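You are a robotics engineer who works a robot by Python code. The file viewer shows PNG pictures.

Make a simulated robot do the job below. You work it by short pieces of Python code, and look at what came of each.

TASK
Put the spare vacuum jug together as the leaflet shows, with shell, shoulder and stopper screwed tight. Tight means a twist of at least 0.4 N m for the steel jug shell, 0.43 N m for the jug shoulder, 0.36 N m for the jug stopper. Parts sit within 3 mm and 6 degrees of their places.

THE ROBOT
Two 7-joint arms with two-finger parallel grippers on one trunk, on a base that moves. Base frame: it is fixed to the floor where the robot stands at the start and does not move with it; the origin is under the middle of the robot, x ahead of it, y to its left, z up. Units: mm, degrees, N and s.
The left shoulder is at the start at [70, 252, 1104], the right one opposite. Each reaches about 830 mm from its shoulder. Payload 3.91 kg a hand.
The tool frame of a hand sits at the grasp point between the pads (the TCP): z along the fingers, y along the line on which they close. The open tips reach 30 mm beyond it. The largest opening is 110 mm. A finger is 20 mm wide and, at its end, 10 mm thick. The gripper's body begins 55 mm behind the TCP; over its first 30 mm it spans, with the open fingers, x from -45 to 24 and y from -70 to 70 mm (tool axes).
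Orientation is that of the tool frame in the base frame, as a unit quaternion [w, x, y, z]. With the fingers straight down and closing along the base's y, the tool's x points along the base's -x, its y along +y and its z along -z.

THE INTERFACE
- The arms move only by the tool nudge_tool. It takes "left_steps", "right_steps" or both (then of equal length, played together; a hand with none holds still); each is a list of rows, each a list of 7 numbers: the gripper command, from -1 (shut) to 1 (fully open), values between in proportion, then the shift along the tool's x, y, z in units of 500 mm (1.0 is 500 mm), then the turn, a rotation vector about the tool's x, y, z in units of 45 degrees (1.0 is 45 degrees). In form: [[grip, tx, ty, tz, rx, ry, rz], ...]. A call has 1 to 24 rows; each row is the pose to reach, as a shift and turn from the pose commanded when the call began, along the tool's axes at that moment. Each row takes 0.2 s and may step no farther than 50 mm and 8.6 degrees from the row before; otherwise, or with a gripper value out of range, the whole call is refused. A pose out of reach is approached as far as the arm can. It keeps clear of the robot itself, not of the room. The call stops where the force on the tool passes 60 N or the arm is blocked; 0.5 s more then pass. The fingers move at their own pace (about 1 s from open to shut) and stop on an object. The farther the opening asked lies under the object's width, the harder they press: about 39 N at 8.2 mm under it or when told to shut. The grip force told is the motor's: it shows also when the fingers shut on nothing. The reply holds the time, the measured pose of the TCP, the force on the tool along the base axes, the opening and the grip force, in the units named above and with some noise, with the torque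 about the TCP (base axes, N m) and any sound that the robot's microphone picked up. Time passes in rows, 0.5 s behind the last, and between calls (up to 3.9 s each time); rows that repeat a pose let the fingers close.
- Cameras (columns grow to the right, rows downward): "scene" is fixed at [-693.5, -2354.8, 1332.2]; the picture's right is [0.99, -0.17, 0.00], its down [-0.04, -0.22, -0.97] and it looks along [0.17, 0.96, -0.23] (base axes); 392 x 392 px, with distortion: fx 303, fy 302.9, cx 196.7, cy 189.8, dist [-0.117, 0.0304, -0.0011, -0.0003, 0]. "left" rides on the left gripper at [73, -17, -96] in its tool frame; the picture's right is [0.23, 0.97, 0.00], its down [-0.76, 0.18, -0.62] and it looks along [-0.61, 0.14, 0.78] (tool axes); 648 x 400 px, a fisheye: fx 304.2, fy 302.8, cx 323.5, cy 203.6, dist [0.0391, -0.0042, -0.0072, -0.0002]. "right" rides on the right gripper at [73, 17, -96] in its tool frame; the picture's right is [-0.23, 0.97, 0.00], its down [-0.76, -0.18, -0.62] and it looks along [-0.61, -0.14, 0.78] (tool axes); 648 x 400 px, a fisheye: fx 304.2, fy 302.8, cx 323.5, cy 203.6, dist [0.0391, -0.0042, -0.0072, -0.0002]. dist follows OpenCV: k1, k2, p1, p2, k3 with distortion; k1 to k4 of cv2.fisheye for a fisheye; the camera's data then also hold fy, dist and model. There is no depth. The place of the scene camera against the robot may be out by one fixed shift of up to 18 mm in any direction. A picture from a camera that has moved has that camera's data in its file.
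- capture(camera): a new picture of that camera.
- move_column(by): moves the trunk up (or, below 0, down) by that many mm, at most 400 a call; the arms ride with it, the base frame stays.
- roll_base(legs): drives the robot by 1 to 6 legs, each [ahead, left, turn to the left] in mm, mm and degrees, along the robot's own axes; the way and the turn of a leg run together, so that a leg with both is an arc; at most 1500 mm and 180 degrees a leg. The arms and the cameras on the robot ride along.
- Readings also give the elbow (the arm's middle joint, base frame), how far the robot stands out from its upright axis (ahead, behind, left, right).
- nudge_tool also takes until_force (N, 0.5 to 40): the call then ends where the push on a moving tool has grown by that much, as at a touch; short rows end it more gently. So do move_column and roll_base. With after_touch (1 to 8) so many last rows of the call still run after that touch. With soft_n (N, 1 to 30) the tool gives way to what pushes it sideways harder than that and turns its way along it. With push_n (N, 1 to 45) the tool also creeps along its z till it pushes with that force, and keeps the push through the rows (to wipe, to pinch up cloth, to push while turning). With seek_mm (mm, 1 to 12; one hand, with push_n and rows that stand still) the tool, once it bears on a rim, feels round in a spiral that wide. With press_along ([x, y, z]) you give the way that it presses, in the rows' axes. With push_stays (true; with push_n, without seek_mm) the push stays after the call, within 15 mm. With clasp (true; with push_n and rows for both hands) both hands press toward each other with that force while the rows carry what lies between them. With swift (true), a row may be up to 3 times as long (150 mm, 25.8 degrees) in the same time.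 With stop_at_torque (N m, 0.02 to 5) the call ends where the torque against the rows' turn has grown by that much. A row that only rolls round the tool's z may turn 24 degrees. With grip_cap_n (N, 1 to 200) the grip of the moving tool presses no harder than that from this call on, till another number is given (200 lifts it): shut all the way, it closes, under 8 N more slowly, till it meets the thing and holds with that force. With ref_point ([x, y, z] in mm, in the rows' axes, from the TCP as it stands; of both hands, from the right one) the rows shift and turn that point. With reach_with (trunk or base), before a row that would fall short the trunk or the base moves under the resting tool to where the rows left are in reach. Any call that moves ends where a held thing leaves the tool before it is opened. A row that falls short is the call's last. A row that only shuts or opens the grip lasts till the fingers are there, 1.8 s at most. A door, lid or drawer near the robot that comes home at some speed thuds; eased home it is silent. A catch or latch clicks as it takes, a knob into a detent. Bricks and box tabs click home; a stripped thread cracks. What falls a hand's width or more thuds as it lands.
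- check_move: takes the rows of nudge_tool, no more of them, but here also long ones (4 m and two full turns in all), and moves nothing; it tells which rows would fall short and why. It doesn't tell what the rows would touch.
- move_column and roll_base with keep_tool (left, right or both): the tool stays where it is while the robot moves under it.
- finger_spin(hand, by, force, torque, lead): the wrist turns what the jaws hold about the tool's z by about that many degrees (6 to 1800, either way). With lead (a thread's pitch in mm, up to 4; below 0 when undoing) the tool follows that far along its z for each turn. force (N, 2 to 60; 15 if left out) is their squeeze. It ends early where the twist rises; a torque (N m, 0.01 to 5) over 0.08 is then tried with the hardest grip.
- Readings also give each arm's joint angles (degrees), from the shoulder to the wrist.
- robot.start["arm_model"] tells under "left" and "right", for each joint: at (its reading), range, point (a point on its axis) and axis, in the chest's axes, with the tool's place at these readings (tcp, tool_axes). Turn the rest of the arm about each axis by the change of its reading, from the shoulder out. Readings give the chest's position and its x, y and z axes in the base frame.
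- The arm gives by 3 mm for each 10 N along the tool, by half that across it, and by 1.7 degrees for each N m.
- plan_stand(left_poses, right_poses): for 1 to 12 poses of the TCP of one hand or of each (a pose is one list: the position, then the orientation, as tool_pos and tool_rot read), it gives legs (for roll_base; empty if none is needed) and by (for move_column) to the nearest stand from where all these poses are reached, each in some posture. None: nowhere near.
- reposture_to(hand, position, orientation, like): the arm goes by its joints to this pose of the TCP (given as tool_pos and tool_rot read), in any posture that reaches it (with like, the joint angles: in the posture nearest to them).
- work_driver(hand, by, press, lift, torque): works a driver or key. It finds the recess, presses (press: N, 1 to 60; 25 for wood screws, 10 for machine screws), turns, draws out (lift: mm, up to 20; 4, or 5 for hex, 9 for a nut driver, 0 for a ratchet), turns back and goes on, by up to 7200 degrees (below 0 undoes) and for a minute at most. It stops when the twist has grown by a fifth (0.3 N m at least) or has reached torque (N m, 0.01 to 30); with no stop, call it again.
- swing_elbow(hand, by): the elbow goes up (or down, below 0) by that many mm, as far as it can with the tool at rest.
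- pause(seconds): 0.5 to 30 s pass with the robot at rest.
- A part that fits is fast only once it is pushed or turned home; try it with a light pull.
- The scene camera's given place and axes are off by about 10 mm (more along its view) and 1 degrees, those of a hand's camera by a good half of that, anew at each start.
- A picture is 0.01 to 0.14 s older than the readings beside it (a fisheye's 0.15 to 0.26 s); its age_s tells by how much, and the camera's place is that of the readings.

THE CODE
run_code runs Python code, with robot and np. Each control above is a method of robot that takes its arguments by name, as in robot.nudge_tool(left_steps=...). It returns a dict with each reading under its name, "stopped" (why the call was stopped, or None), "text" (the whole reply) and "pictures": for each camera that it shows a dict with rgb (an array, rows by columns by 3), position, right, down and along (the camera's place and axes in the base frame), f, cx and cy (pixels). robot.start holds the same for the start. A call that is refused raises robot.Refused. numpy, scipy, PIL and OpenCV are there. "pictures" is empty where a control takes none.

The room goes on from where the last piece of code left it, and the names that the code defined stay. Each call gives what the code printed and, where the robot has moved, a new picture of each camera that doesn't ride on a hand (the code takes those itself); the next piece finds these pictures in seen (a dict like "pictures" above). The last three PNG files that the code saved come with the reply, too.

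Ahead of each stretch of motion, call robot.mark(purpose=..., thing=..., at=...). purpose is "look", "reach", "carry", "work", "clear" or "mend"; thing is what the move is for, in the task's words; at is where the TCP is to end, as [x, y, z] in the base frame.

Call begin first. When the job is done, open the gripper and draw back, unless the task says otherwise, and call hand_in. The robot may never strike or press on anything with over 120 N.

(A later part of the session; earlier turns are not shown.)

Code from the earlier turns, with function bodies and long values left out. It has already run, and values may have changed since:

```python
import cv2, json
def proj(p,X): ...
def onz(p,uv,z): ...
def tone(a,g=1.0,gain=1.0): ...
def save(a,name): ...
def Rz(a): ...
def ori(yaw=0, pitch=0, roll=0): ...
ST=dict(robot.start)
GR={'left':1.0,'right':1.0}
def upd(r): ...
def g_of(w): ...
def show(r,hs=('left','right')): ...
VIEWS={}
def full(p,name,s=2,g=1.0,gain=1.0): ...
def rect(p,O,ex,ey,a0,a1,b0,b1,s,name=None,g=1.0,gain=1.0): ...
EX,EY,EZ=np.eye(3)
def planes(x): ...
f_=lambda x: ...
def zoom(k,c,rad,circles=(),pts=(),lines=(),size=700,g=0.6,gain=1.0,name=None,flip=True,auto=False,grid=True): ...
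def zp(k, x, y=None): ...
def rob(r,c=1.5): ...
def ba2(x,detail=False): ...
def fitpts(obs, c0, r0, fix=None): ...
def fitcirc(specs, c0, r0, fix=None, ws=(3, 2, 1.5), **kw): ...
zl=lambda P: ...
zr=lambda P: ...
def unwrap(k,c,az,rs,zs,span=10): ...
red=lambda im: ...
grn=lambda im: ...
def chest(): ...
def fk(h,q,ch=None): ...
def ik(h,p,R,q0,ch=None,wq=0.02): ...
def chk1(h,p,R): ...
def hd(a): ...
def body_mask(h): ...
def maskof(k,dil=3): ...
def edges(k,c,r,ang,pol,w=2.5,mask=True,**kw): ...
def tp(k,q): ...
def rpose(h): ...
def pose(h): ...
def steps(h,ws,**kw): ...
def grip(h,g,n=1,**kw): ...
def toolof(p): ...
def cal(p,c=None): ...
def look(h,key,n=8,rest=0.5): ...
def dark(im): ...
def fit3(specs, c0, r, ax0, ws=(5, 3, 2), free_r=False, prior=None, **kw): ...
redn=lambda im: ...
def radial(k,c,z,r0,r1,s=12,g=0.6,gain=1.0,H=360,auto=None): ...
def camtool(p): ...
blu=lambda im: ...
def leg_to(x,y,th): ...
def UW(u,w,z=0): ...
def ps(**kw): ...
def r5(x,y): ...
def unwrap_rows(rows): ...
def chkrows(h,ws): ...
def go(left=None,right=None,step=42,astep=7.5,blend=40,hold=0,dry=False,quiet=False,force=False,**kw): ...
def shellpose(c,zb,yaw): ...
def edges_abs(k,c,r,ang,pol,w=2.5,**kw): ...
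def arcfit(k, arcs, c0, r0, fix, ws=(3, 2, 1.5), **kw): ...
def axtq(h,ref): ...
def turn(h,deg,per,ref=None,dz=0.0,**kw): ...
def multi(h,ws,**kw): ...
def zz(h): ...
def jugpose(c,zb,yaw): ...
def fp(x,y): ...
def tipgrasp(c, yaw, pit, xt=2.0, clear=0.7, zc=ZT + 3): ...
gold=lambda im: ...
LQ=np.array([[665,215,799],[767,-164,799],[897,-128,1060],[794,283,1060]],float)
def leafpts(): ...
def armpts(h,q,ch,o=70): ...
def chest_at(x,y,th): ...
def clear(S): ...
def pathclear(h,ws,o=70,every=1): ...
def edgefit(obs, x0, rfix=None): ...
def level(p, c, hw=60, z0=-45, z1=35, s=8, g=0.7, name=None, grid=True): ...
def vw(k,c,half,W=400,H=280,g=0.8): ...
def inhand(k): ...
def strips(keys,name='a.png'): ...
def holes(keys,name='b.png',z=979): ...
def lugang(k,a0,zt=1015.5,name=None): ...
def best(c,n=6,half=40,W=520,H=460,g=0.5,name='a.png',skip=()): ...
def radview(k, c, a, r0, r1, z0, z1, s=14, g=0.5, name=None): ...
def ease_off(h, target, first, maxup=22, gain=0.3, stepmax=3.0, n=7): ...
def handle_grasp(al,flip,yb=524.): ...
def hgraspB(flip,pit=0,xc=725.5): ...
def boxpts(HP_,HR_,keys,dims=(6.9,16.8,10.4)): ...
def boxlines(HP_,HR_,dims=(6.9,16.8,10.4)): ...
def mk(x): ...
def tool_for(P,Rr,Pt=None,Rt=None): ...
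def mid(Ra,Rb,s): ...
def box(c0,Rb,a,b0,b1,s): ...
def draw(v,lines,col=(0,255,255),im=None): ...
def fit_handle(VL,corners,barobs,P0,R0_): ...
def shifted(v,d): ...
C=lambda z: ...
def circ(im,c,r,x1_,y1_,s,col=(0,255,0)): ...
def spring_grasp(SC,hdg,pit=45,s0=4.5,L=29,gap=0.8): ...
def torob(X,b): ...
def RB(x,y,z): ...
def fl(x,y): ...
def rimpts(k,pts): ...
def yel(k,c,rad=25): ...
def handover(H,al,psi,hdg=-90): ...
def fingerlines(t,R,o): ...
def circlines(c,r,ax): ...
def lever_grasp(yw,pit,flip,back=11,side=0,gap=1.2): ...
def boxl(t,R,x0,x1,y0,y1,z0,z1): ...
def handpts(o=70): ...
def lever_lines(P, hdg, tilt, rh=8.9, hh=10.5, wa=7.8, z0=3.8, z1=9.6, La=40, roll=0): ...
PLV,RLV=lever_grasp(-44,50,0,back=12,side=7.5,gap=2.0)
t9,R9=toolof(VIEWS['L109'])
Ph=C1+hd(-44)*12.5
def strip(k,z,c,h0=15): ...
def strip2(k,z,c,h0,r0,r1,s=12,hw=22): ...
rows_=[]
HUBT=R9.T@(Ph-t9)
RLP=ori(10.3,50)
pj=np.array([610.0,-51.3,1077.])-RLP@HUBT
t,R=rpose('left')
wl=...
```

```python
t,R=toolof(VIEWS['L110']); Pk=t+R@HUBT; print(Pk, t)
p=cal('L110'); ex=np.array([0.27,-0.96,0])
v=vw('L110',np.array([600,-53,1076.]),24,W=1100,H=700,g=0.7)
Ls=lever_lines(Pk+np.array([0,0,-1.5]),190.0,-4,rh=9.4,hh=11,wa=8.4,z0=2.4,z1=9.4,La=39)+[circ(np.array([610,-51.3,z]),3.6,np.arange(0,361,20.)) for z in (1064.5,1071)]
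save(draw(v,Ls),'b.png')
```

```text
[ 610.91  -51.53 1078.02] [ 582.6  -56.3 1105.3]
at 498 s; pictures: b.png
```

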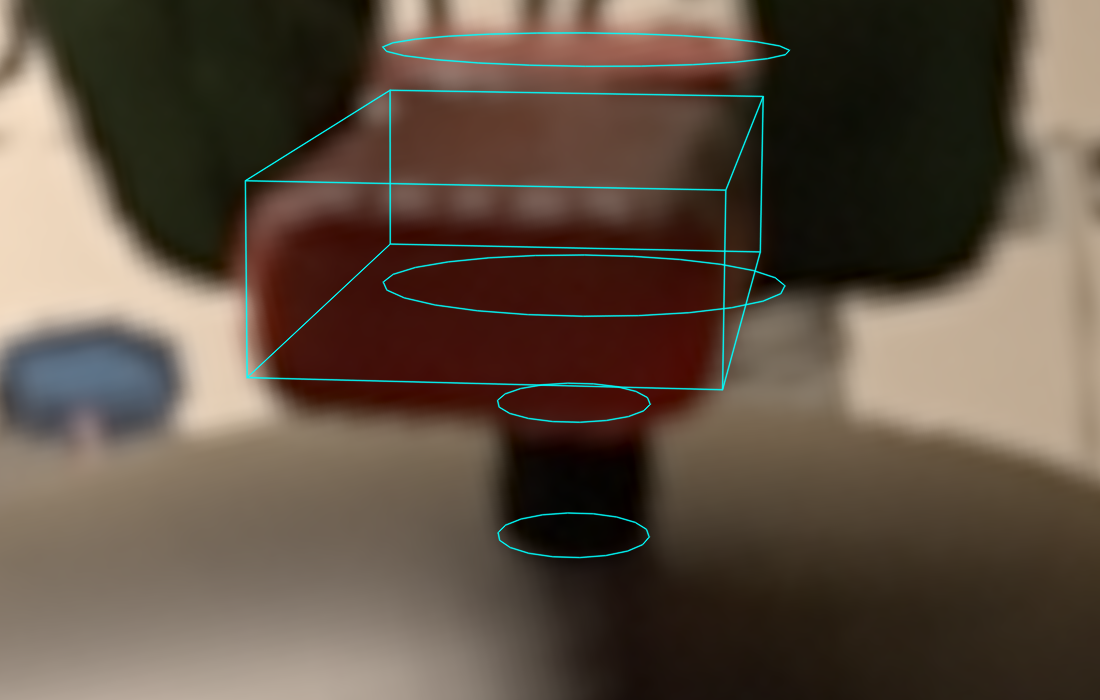

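```python
HUBT2=R.T@(Pk+np.array([0,0,-1.5])-t); RLP2=ori(10.3,53.5)
t,R=rpose('left'); hb=t+R@HUBT2-hd(10.3)*1.7
robot.mark(purpose='carry',thing='red lever',at=[float(v) for v in hb+np.array([0,0,-11.5])-RLP2@HUBT2])
r=steps('left',[(hb+np.array([0,0,-1.0])-mid(R,RLP2,0.5)@HUBT2,mid(R,RLP2,0.5)),(hb+np.array([0,0,-2.5])-RLP2@HUBT2,RLP2),(hb+np.array([0,0,-3.0])-RLP2@HUBT2,RLP2)])
look('left','L111'); look('right','R95',rest=0)
radview('R95',(610,-51.3),10.3,-55,45,1045,1105,s=14,g=0.6,name='c.png')
t,R=toolof(VIEWS['L111']); Pk=t+R@HUBT2; print(Pk)
v=vw('L111',np.array([600,-53,1074.]),24,W=1100,H=700,g=0.7)
Ls=lever_lines(Pk,190.3,0,rh=9.4,hh=11,wa=8.4,z0=2.4,z1=9.4,La=39)+[circ(np.array([610,-51.3,z]),3.6,np.arange(0,361,20.)) for z in (1064.5,1071)]
save(draw(v,Ls),'b.png')
```

```text
t 499.0 stopped: None
  left [579.0, -57.5, 1100.1] z [0.788, 0.153, -0.597] yaw 10.7 F [0.0, 0.1, 0.3] T [-0.03, 0.01, 0.01] open 16.8 gf 38.8 
     q [152.4, 0.5, -97.3, 113.4, 72.6, -98.1, 119.7] elb [478.7, 209.1, 1295.7]
  >> left joints allow a turn about the tool's z of: [250.0, -60.0]
  >> stops so far: 2
[ 608.78  -51.81 1072.94]
at 500 s; pictures: scene, c.png, b.png
```

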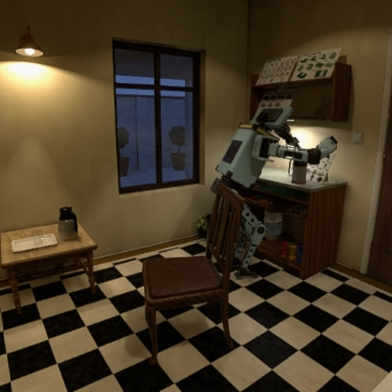

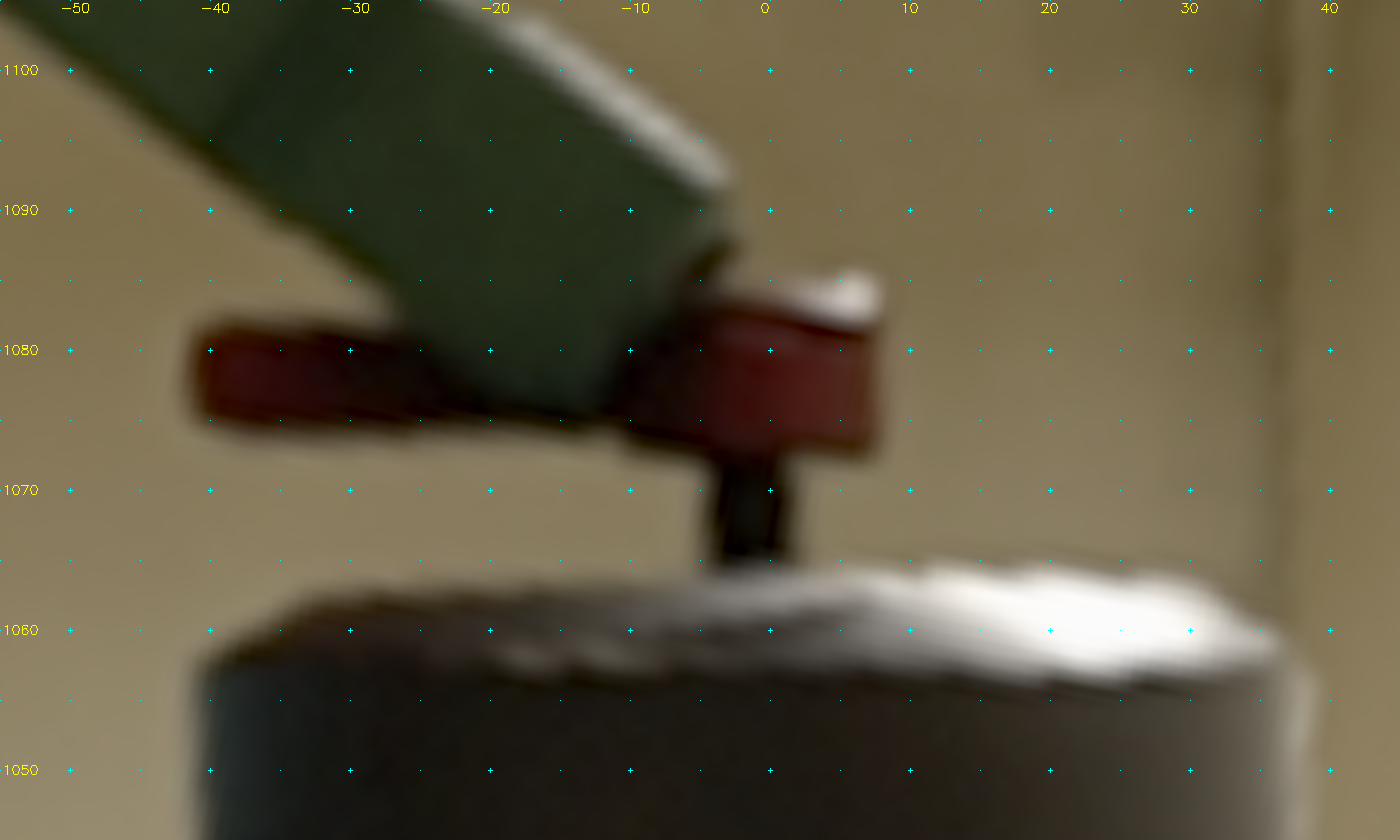

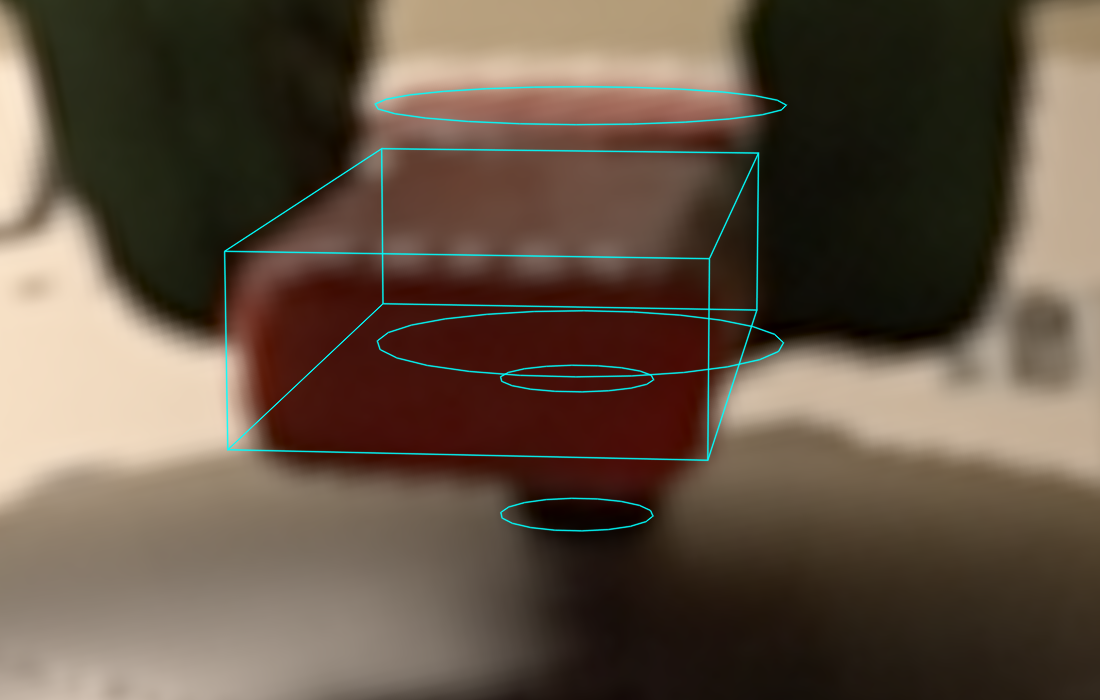

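```python
robot.mark(purpose='work',thing='red lever',at=[579.2,-58.2,1092])
t,R=rpose('left'); q=t+hd(-80)*0.7
r=steps('left',[(q+np.array([0,0,-d]),R) for d in (0.5,2.5,4.5,6.5,8,9.5,11,12.5)],until_force=4)
look('left','L112'); look('right','R96',rest=0); print(ST['left_tool_pos'],ST['left_ft_force'],ST['left_wrist_torque'])
radview('R96',(610,-51.3),10.3,-55,45,1045,1105,s=14,g=0.6,name='c.png');
```

```text
t 501.6 stopped: stopped in row 8 (left hand): the force on the tool changed by as much as was asked; the commanded pose now lies on the row's line, as far along as the tool got
  left [578.4, -57.8, 1091.7] z [0.786, 0.15, -0.6] yaw 10.6 F [0.5, 1.2, -1.1] T [-0.03, 0.02, 0.0] open 16.8 gf 39.0 
     q [151.6, 0.1, -97.9, 113.7, 71.9, -98.0, 120.6] elb [479.2, 204.8, 1293.5]
  >> left joints allow a turn about the tool's z of: [240.0, -60.0]
  >> heard: snap
  >> stops so far: 2
  >> stopped in row 8 (left hand): the force on the tool changed by as much as was asked; the commanded pose now lies on the row's line, as far along as the tool got
[578.1, -57.9, 1091.7] [2.4, 1.4, 0.6] [-0.05, 0.0, 0.04]
at 502 s; pictures: scene, c.png
```

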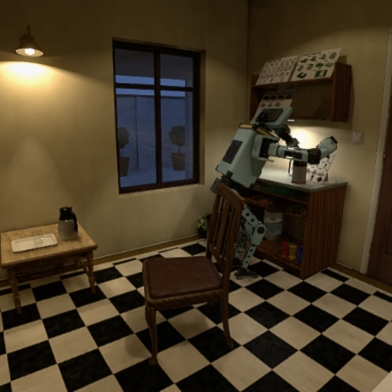

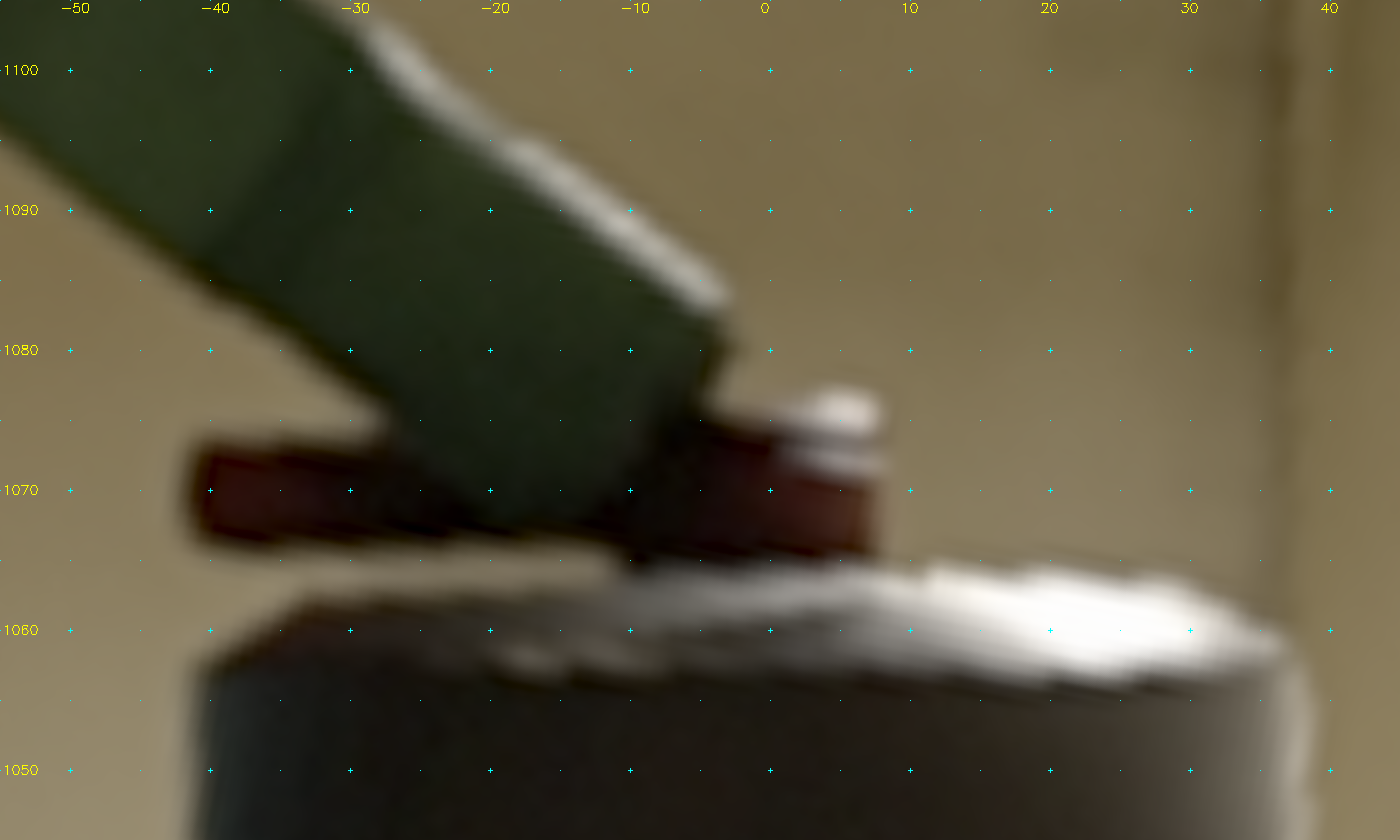

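```python
R=rpose('left')[1]
rows=[[-1,*map(float,R.T@np.array([0.4,0.2,-d])/500),0,0,0] for d in (1.5,3.0,3.0,3.0)]
r=upd(robot.nudge_tool(left_steps=rows)); show(r,('left',)); print(r.get('left_mean force'))
r=ease_off('left',-2.0,3.2,maxup=6); print(r.get('left_mean force'))
look('right','R97',rest=0); radview('R97',(610,-51.3),10.3,-55,45,1045,1105,s=14,g=0.6,name='c.png');
```

```text
t 502.9 stopped: None
  left [578.1, -58.1, 1091.6] z [0.789, 0.155, -0.595] yaw 10.9 F [1.4, 3.1, 4.7] T [0.01, -0.04, 0.03] open 16.8 gf 38.6 
     q [151.5, -0.1, -98.0, 113.7, 71.7, -98.2, 120.8] elb [483.8, 204.7, 1293.0]
  >> left joints allow a turn about the tool's z of: [240.0, -60.0]
  >> stops so far: 2
[1.03, 2.78, 5.09]
3.2 [577.5, -59.0, 1091.7] [0.6, 1.9, -2.2] [-0.05, 0.08, 0.06] []
[0.88, 2.08, -1.01]
at 504 s; pictures: scene, c.png
```

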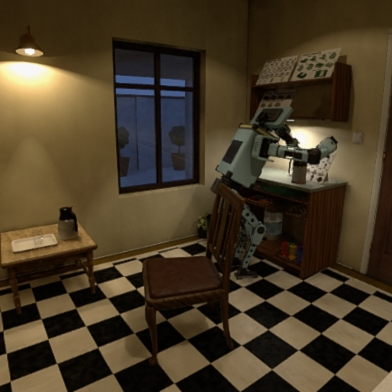

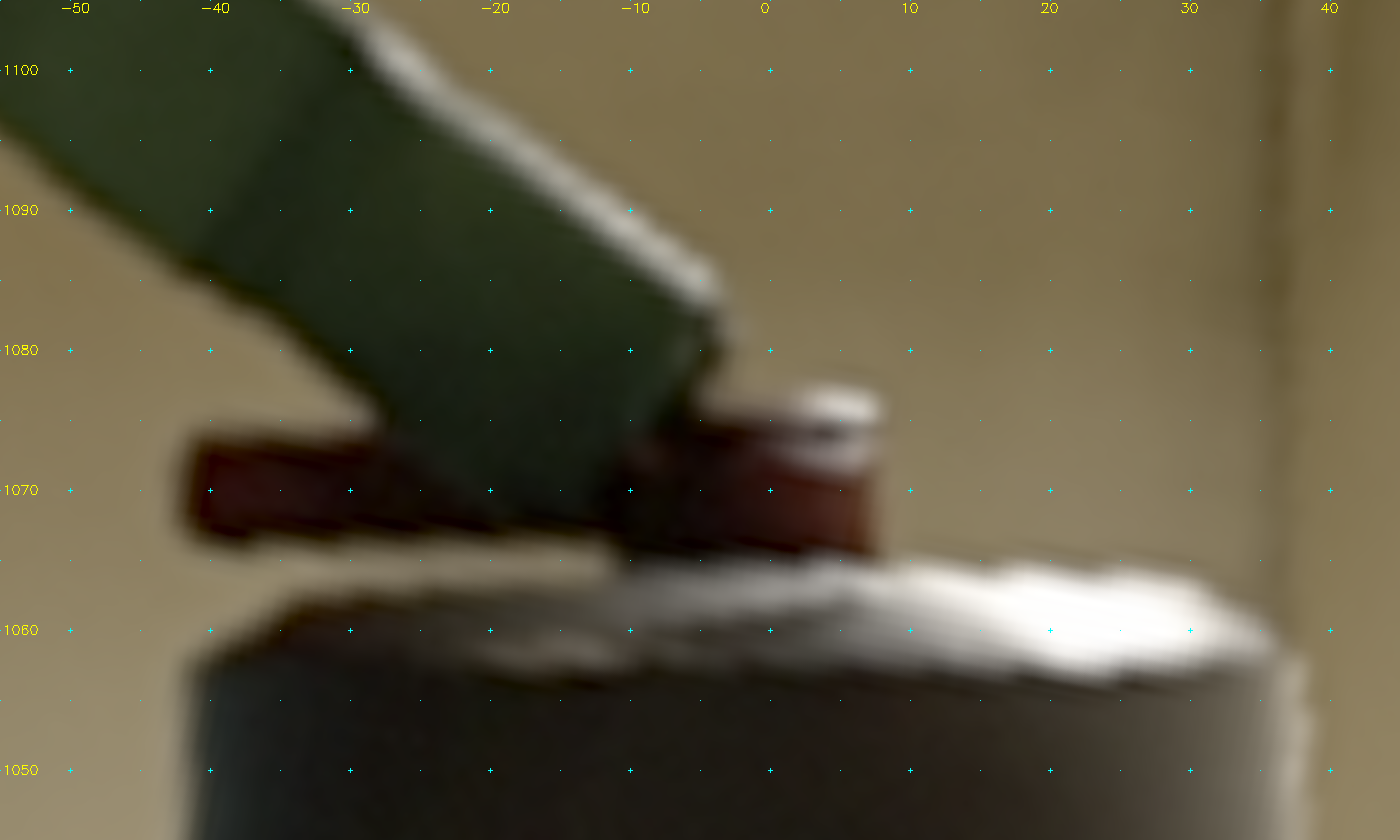

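```python
Jc=np.array([609.3,-51.2]); ks=('R80','L89','R81','R84','L97','L100','R85','R87')
VH2={k:vw(k,np.r_[Jc+hd(190.3)[:2]*70,945.],105,W=390,H=560,g=0.55) for k in ks}
for k in ks: print(k,cal(k)['position'].round())
def axis_lines(h0=10.3):
    e=hd(h0+180); c=np.r_[Jc,0]
    return [[c+e*47+EZ*1020,c+e*100+EZ*1013,c+e*109+EZ*995,c+e*109+EZ*888],[c+EZ*799,c+EZ*1045],circ(c+EZ*1026.5,43,np.arange(0,361,10.))]
ims=[draw(v,axis_lines()) for v in VH2.values()]
save(np.vstack([np.hstack(ims[:4]),np.hstack(ims[4:])]),'a.png')
```

```text
R80 [ 319. -377. 1035.]
L89 [ 158.   34. 1131.]
R81 [ 300. -238.  940.]
R84 [ 297. -198.  926.]
L97 [194.   9. 990.]
L100 [178.  26. 989.]
R85 [ 572. -117. 1232.]
R87 [ 570. -122. 1176.]
at 504 s; pictures: a.png
```

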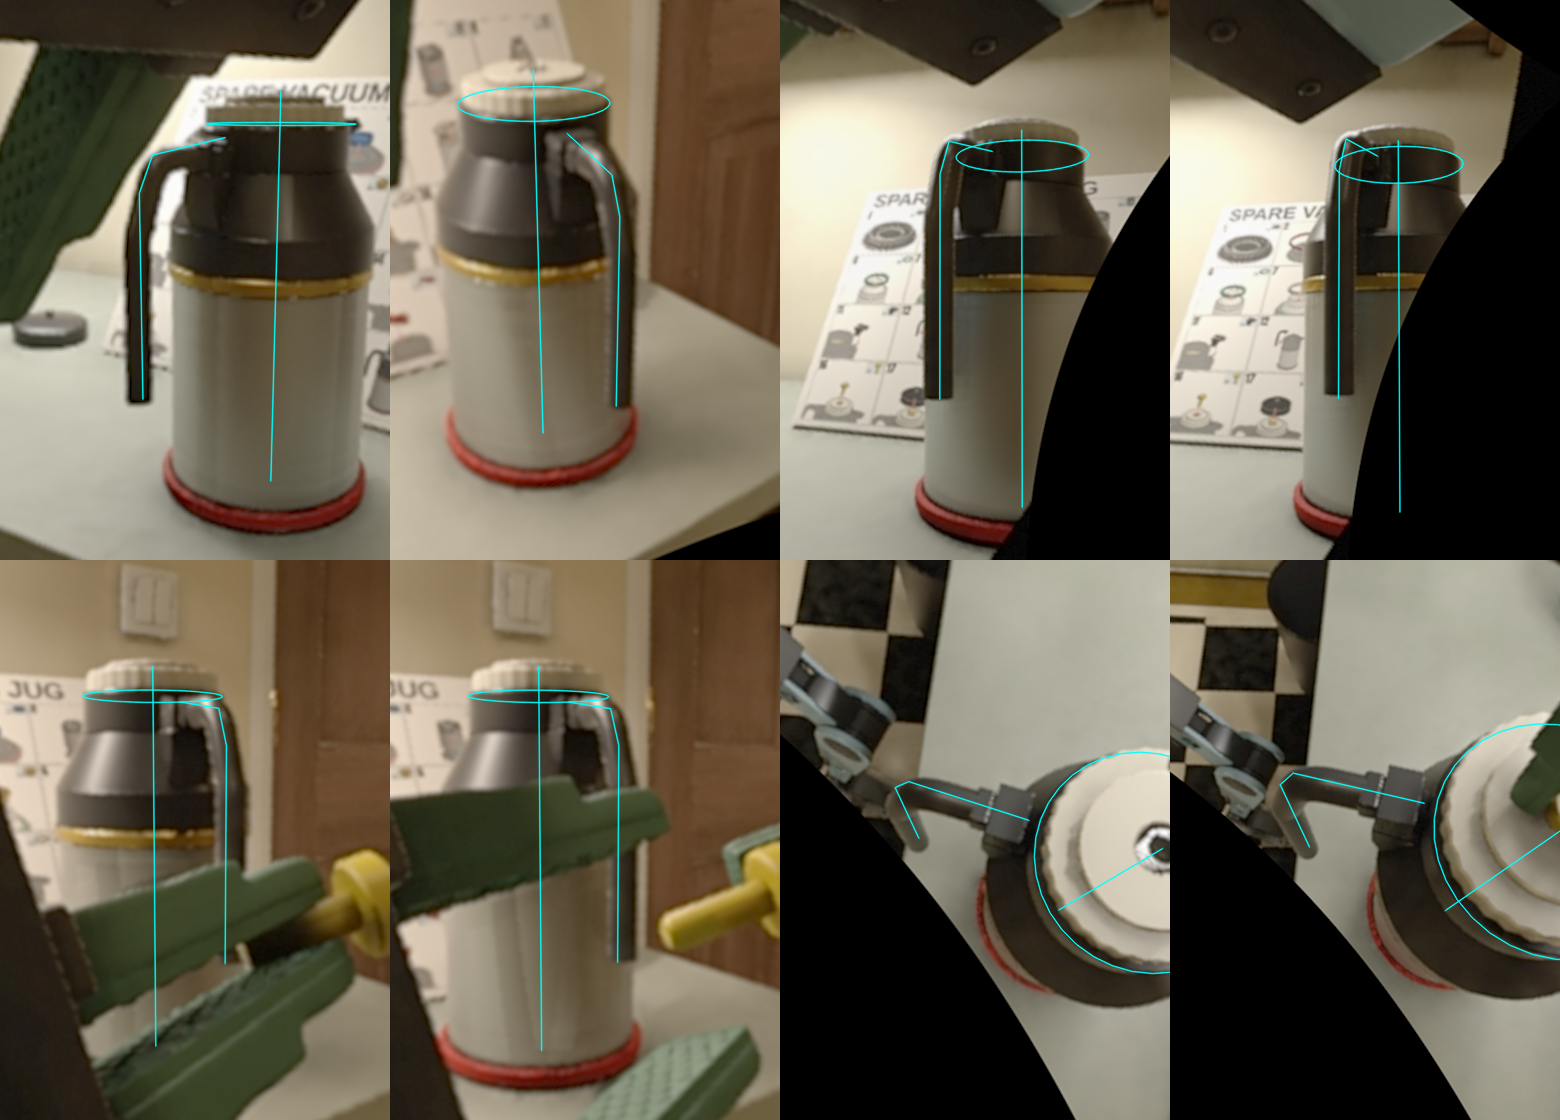

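```python
def band(k,c,z0,z1,hw,s=6,g=0.5):
    p=cal(k); d=np.r_[c[:2]-p['position'][:2],0]; D=np.linalg.norm(d); d/=D; ex=np.cross(d,EZ)
    im=rect(p,np.r_[c[:2],0],ex,EZ,-hw,hw,z0,z1,s,g=g).copy()
    for a in range(-hw,hw+1,10):
        cv2.line(im,(int((a+hw)*s),0),(int((a+hw)*s),10),(0,255,255),1)
        if a%20==0: cv2.putText(im,str(a),(int((a+hw)*s)-10,24),0,0.45,(255,255,0),1)
    cv2.putText(im,k,(5,im.shape[0]-6),0,0.6,(0,255,255),1)
    return im,d,ex,D
ims=[]; BI={}
for k in ('R80','L89','R81','R84','L100','R71'):
    im,d,ex,D=band(k,Jc,885,915,130); ims.append(im); BI[k]=(d,ex,D)
    B=Jc+hd(190.3)[:2]*109-cal(k)['position'][:2]; print(k,'nominal bar at',round(float(B@ex[:2]/(B@d[:2])*D),1))
save(np.vstack(ims),'a.png')
```

```text
R80 nominal bar at -83.5
L89 nominal bar at 50.1
R81 nominal bar at -54.0
R84 nominal bar at -40.2
L100 nominal bar at 49.6
R71 nominal bar at -107.3
at 504 s; pictures: a.png
```

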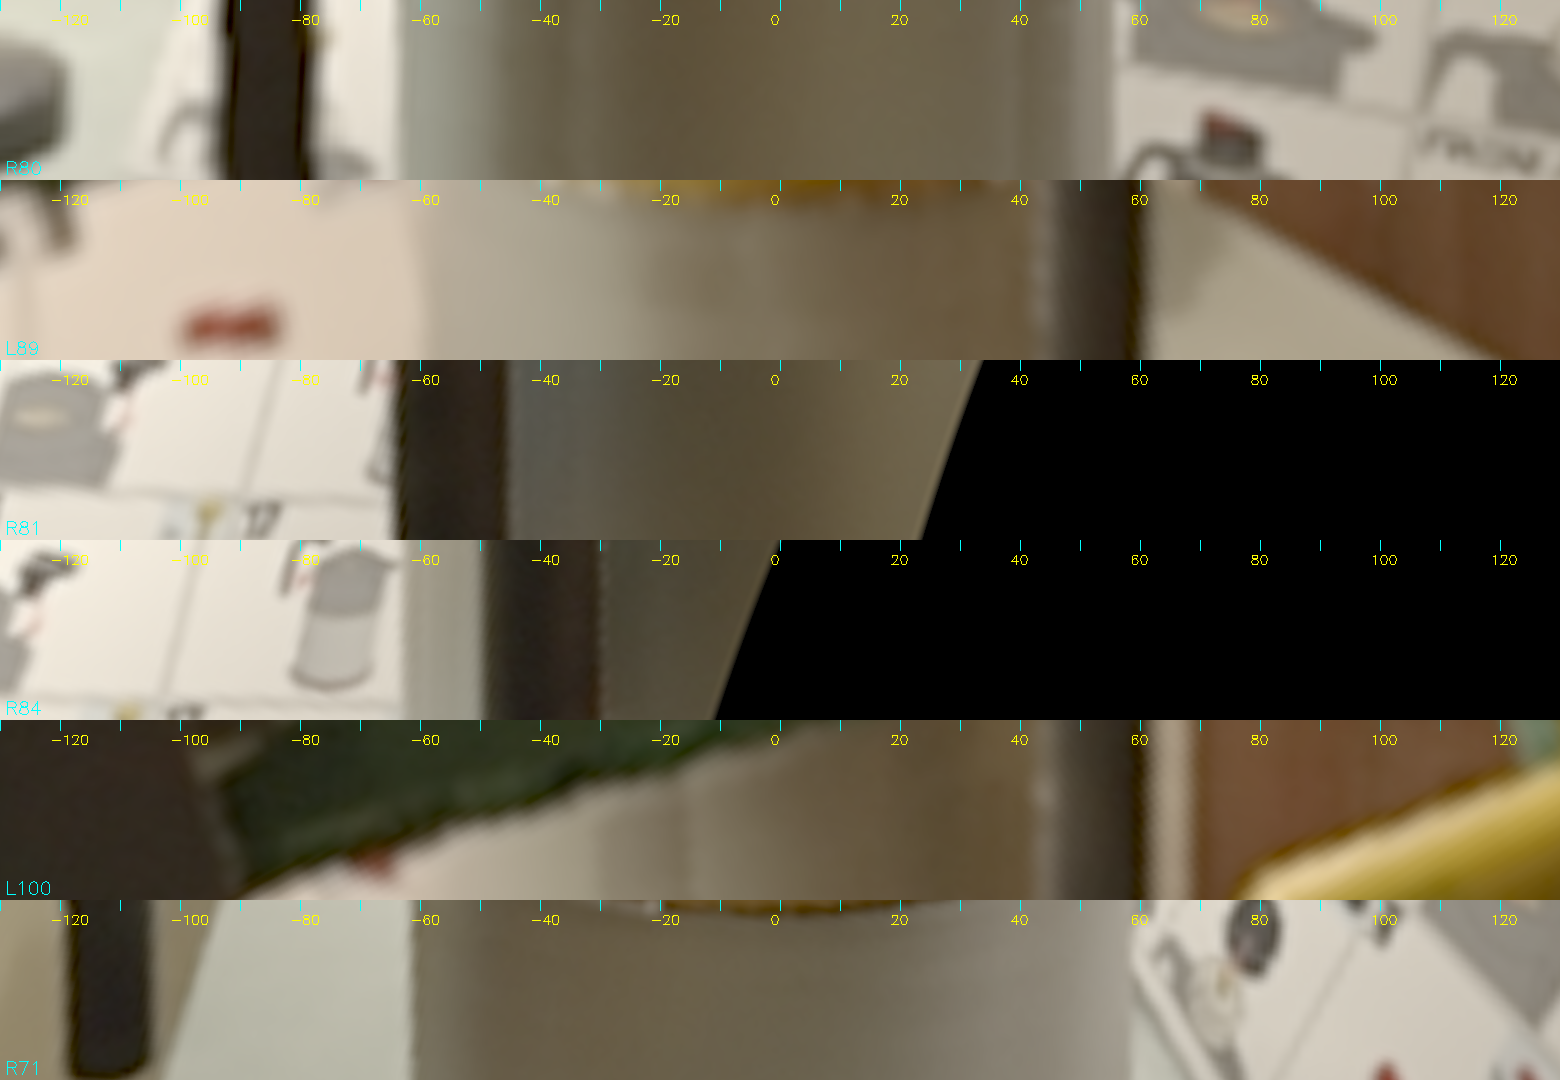

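```python
robot.mark(purpose='clear',thing='red lever',at=[560,170,1120])
R=rpose('left')[1]; d=R.T@np.array([0.1,0.3,-0.4])/500; d2=R.T@(np.array([0,0,14.])-hd(10.3)*8)/500
rows=[[g_of(24),*map(float,d),0,0,0],[g_of(34),*map(float,d),0,0,0],[g_of(44),*map(float,d2),0,0,0]]
r=upd(robot.nudge_tool(left_steps=rows)); GR['left']=g_of(44); show(r,('left',))
look('left','L113',rest=0); look('right','R98',rest=0)
t,R=rpose('left'); tr,Rr=rpose('right')
wl=[(t+np.array([0,10,28.]),ori(8,48),g_of(60)),(np.array([575,60,1140.]),ori(-25,35),g_of(90)),(np.array([560,150,1120.]),ori(-72,25),1.0)]
wr=[(np.array([610,-290,1075.]),ori(95,42),1.0)]
r=go(left=wl,right=wr,step=36,blend=25)
look('left','L114'); look('right','R99',rest=0); look('scene','S12',rest=0)
a=vw('L114',np.array([600,-53,950.]),175,W=760,H=900,g=0.6)['rgb']; b=vw('R99',np.array([600,-53,950.]),175,W=760,H=900,g=0.6)['rgb']
save(np.hstack([a,b]),'a.png'); radview('R98',(610,-51.3),10.3,-55,45,1030,1100,s=14,g=0.6,name='c.png')
full(cal('L114'),'b.png',g=0.7)
```

```text
t 505.8 stopped: None
  left [570.2, -59.4, 1106.4] z [0.785, 0.153, -0.6] yaw 10.9 F [0.3, 0.0, -0.8] T [0.01, 0.03, -0.03] open 43.9 gf 0.0 
     q [152.7, 0.0, -95.7, 113.4, 73.8, -99.4, 119.8] elb [477.5, 201.4, 1298.1]
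  >> left joints allow a turn about the tool's z of: [250.0, -50.0]
  >> stops so far: 2
t 509.1 stopped: None
  left [559.9, 149.0, 1121.2] z [0.135, -0.401, -0.906] yaw -72.2 F [0.5, -0.3, 0.0] T [0.02, 0.03, -0.05] open 109.7 gf 0.1 
     q [134.2, 53.5, -75.3, 118.5, 113.4, -83.7, -3.5] elb [403.1, 484.6, 1181.6]
  right [609.3, -291.4, 1074.8] z [-0.058, 0.666, -0.743] yaw 95.0 F [-0.7, -0.2, 0.0] T [0.05, 0.03, -0.02] open 109.7 gf 0.1 
     q [109.6, 66.1, -61.0, 102.8, 125.6, -86.3, -52.4] elb [373.8, -563.8, 1105.5]
  >> left joints allow a turn about the tool's z of: [170.0, -180.0]
  >> right joints allow a turn about the tool's z of: [230.0, -120.0]
  >> stops so far: 2
at 510 s; pictures: scene, a.png, c.png, b.png
```

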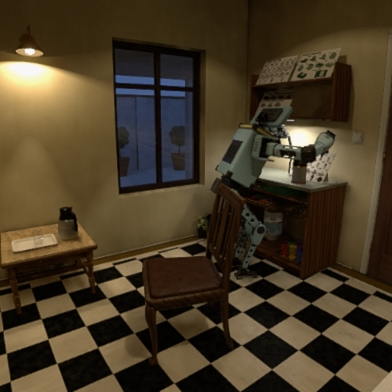

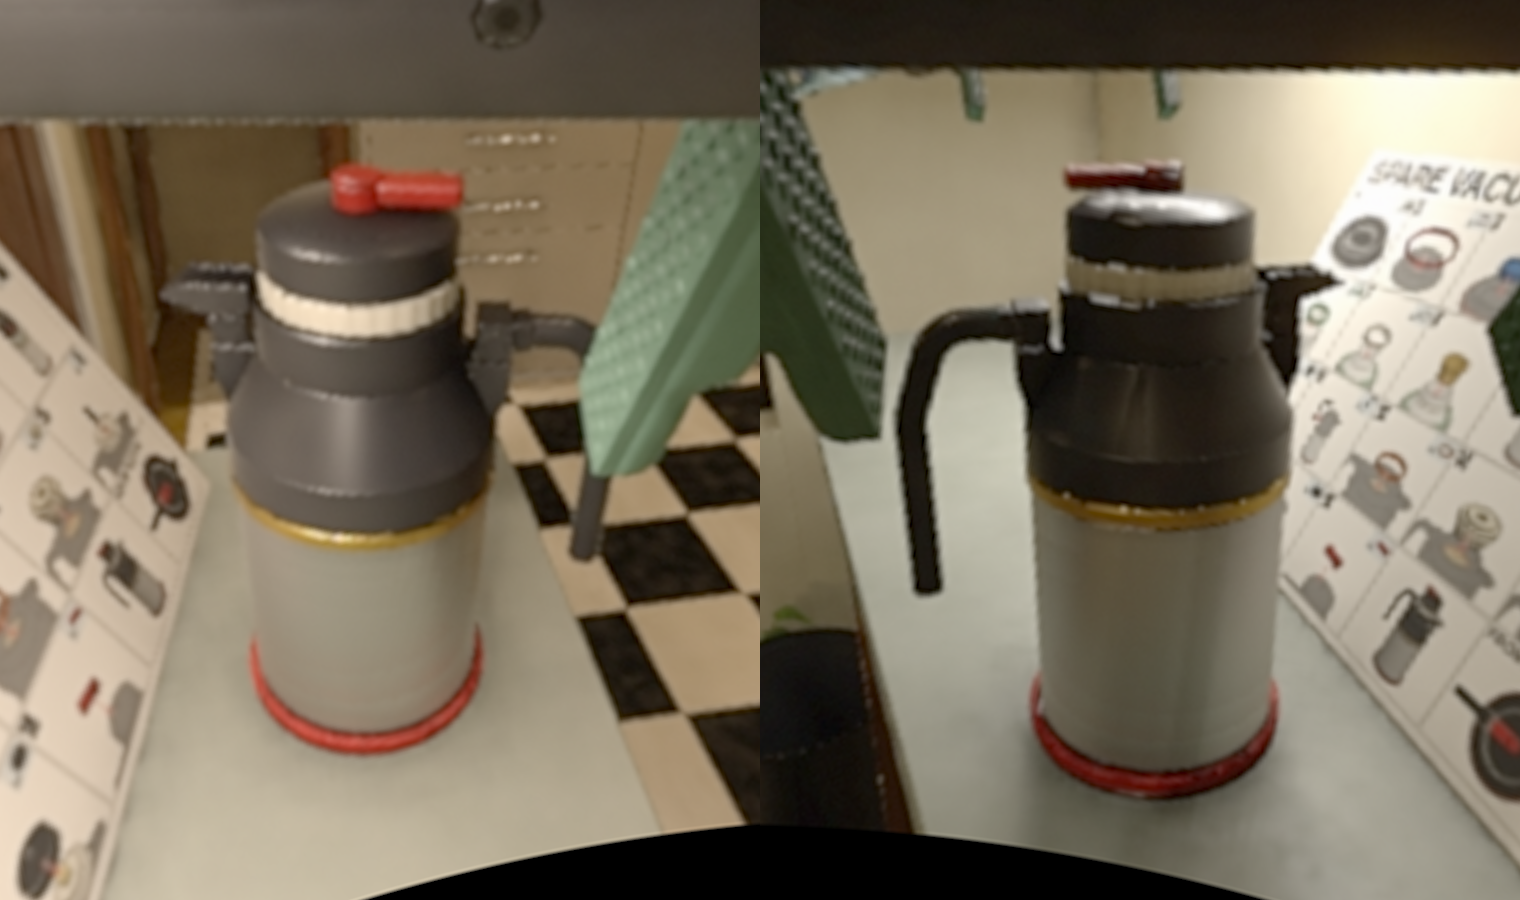

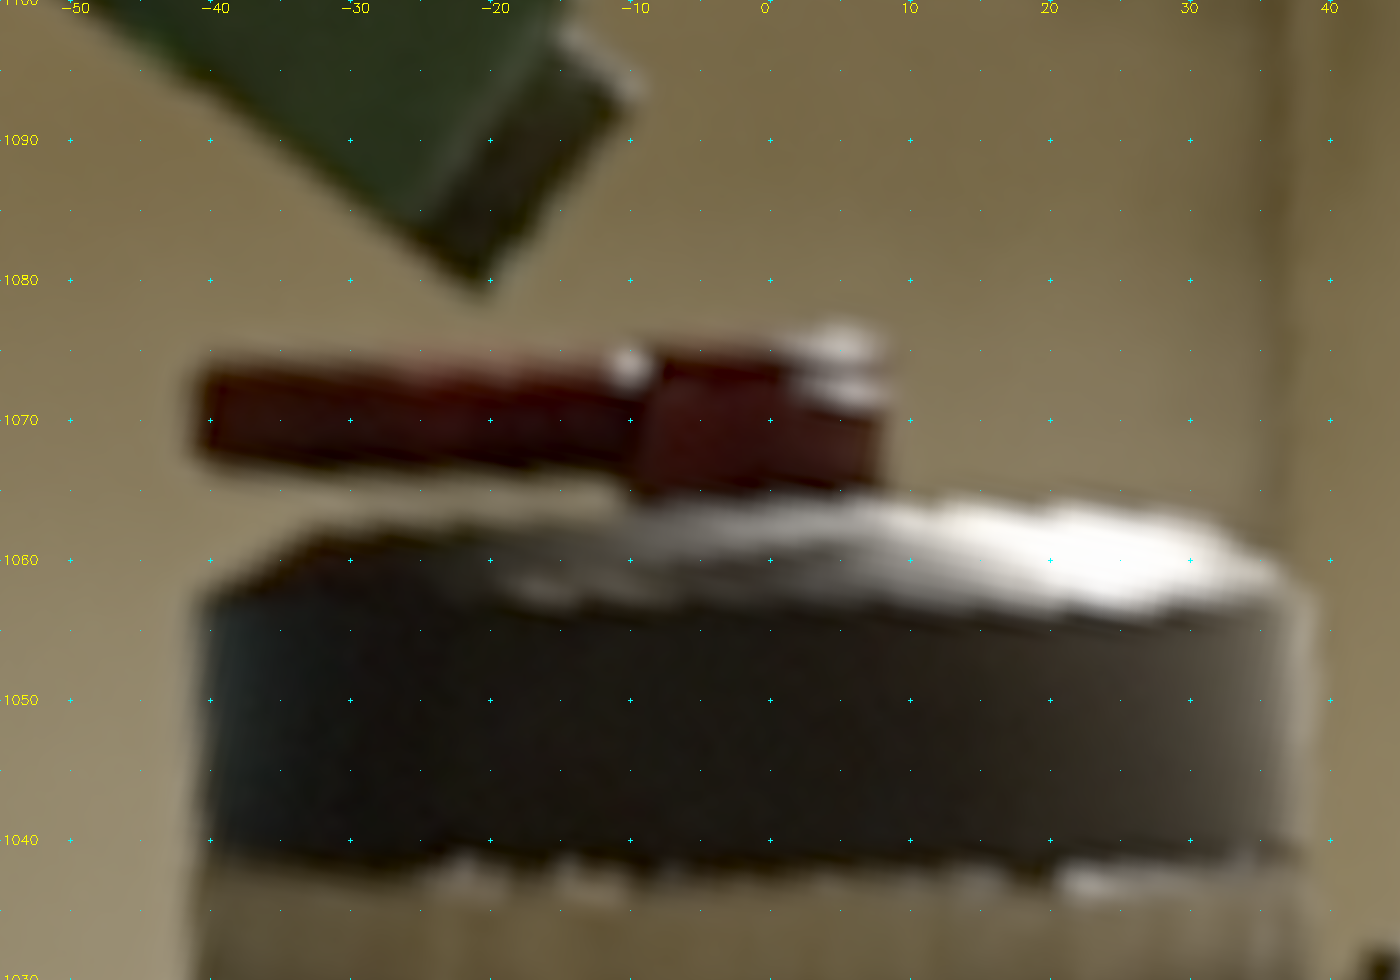

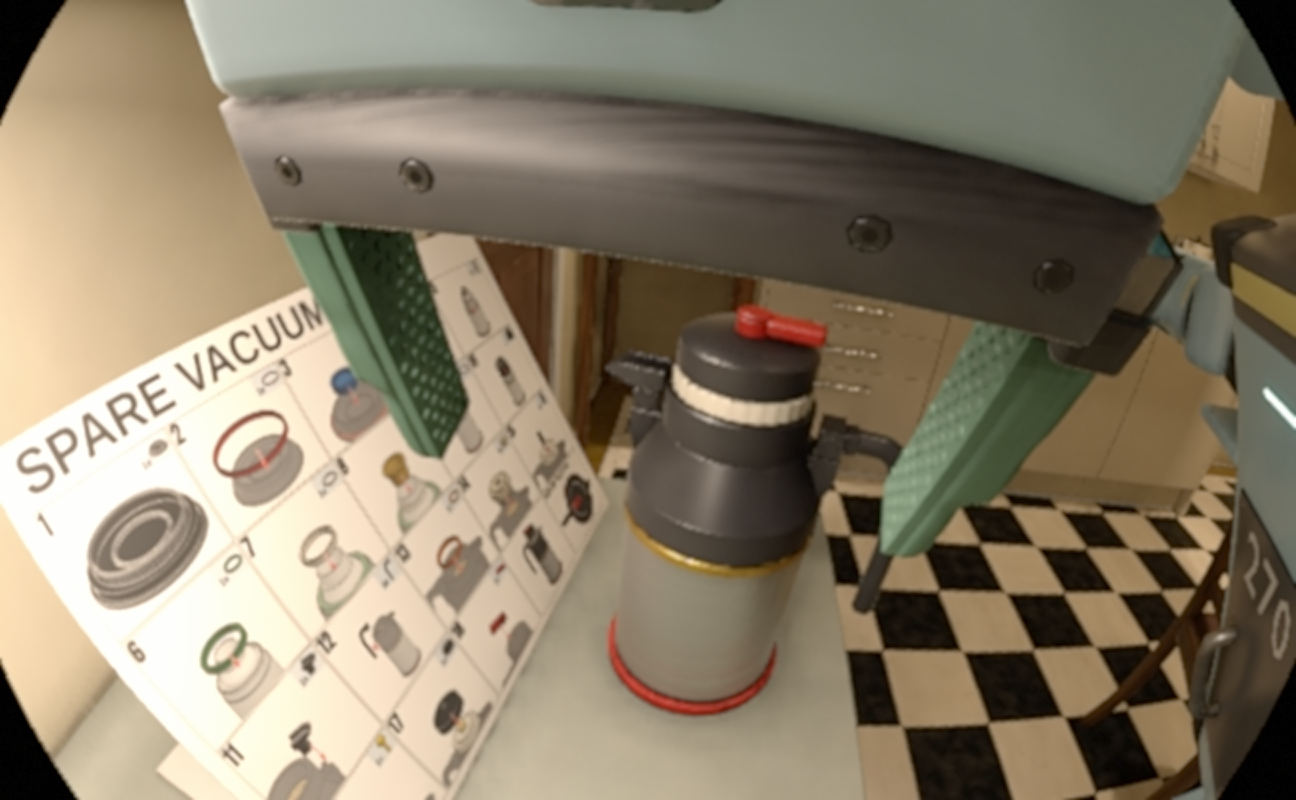

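```python
Pk=np.array([609.3,-51.5,1064.5]); Ls=lever_lines(Pk,190.3,0,rh=9.4,hh=11,wa=8.4,z0=2.4,z1=9.4,La=39)
a=draw(vw('L113',np.array([595,-54,1068.]),32,W=780,H=520,g=0.7),Ls); b=draw(vw('L114',np.array([595,-54,1068.]),45,W=780,H=520,g=0.7),Ls)
save(np.hstack([a,b]),'a.png')
s0=robot.start['pictures']['scene']['rgb']; s1=VIEWS['S12']['rgb']
save(tone(cv2.resize(np.hstack([s0,s1]).astype(np.float32),None,fx=2,fy=2,interpolation=cv2.INTER_CUBIC),0.65,1.1),'b.png')
print([proj(cal('L114'),q).round() for q in LQ], [fl(610,505),fl(472,235)])
print(onz(cal('L114'),fl(610,505),799),onz(cal('L110'),fl(196,757),799),onz(cal('R85'),fl(930,735),799),LQ[:2])
```

```text
[array([455., -40.]), array([348., 145.]), array([411., 283.]), array([664., 163.])] [array([342.75, 147.25]), array([411.75, 282.25])]
[ 763.82 -177.2   799.  ] [653.38 240.22 799.  ] [ 764.78 -166.11  799.  ] [[ 665.  215.  799.]
 [ 767. -164.  799.]]
at 510 s; pictures: a.png, b.png
```

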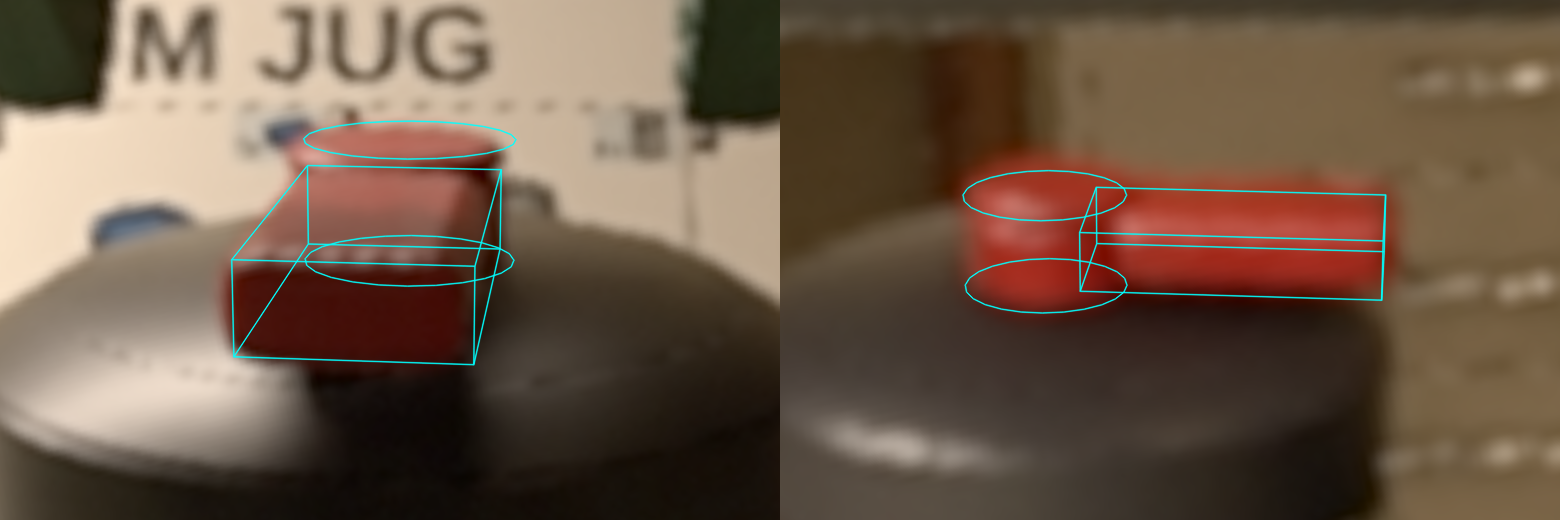

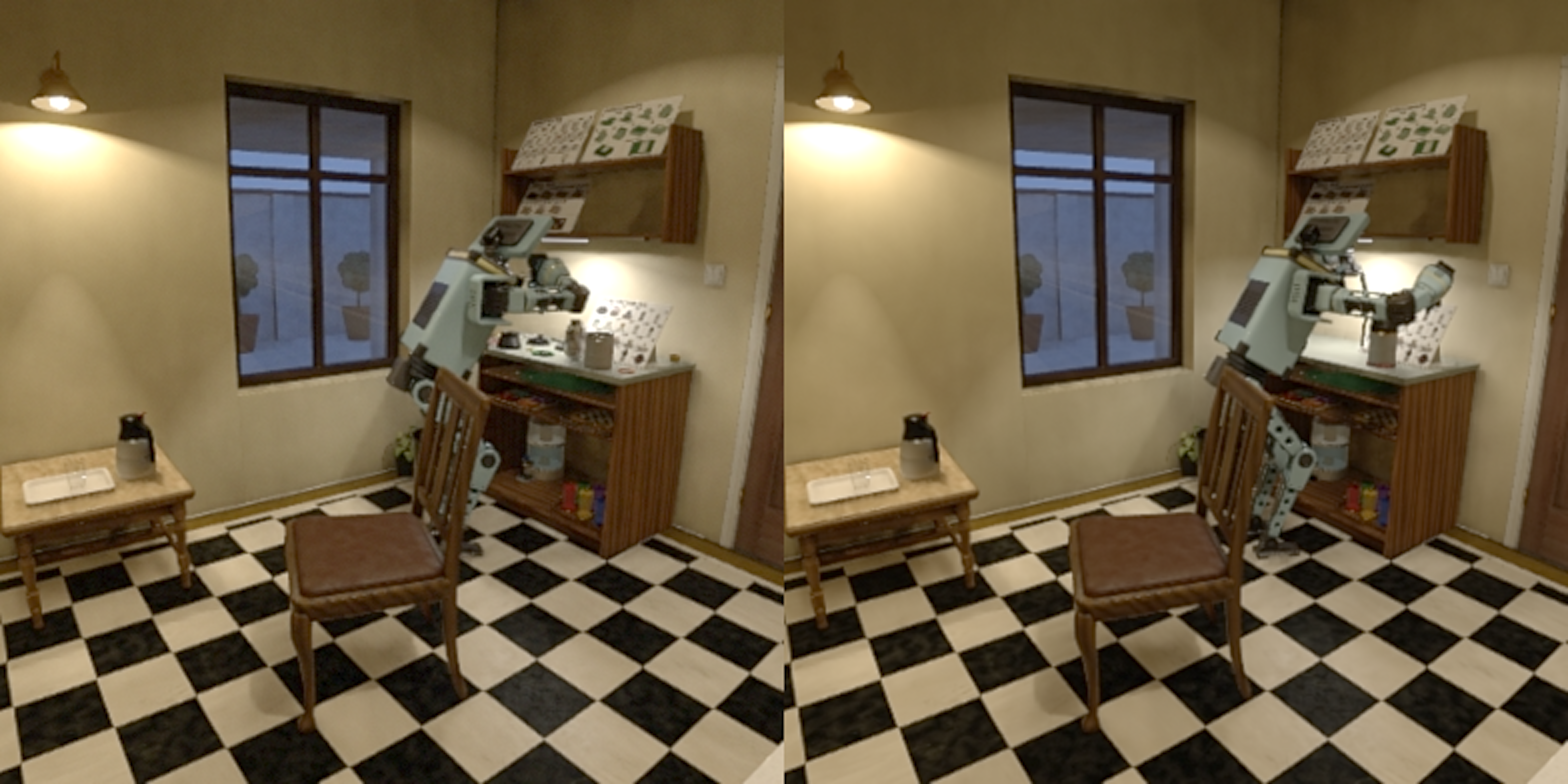

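Request:
hand_in()

```text
Handed in.
```

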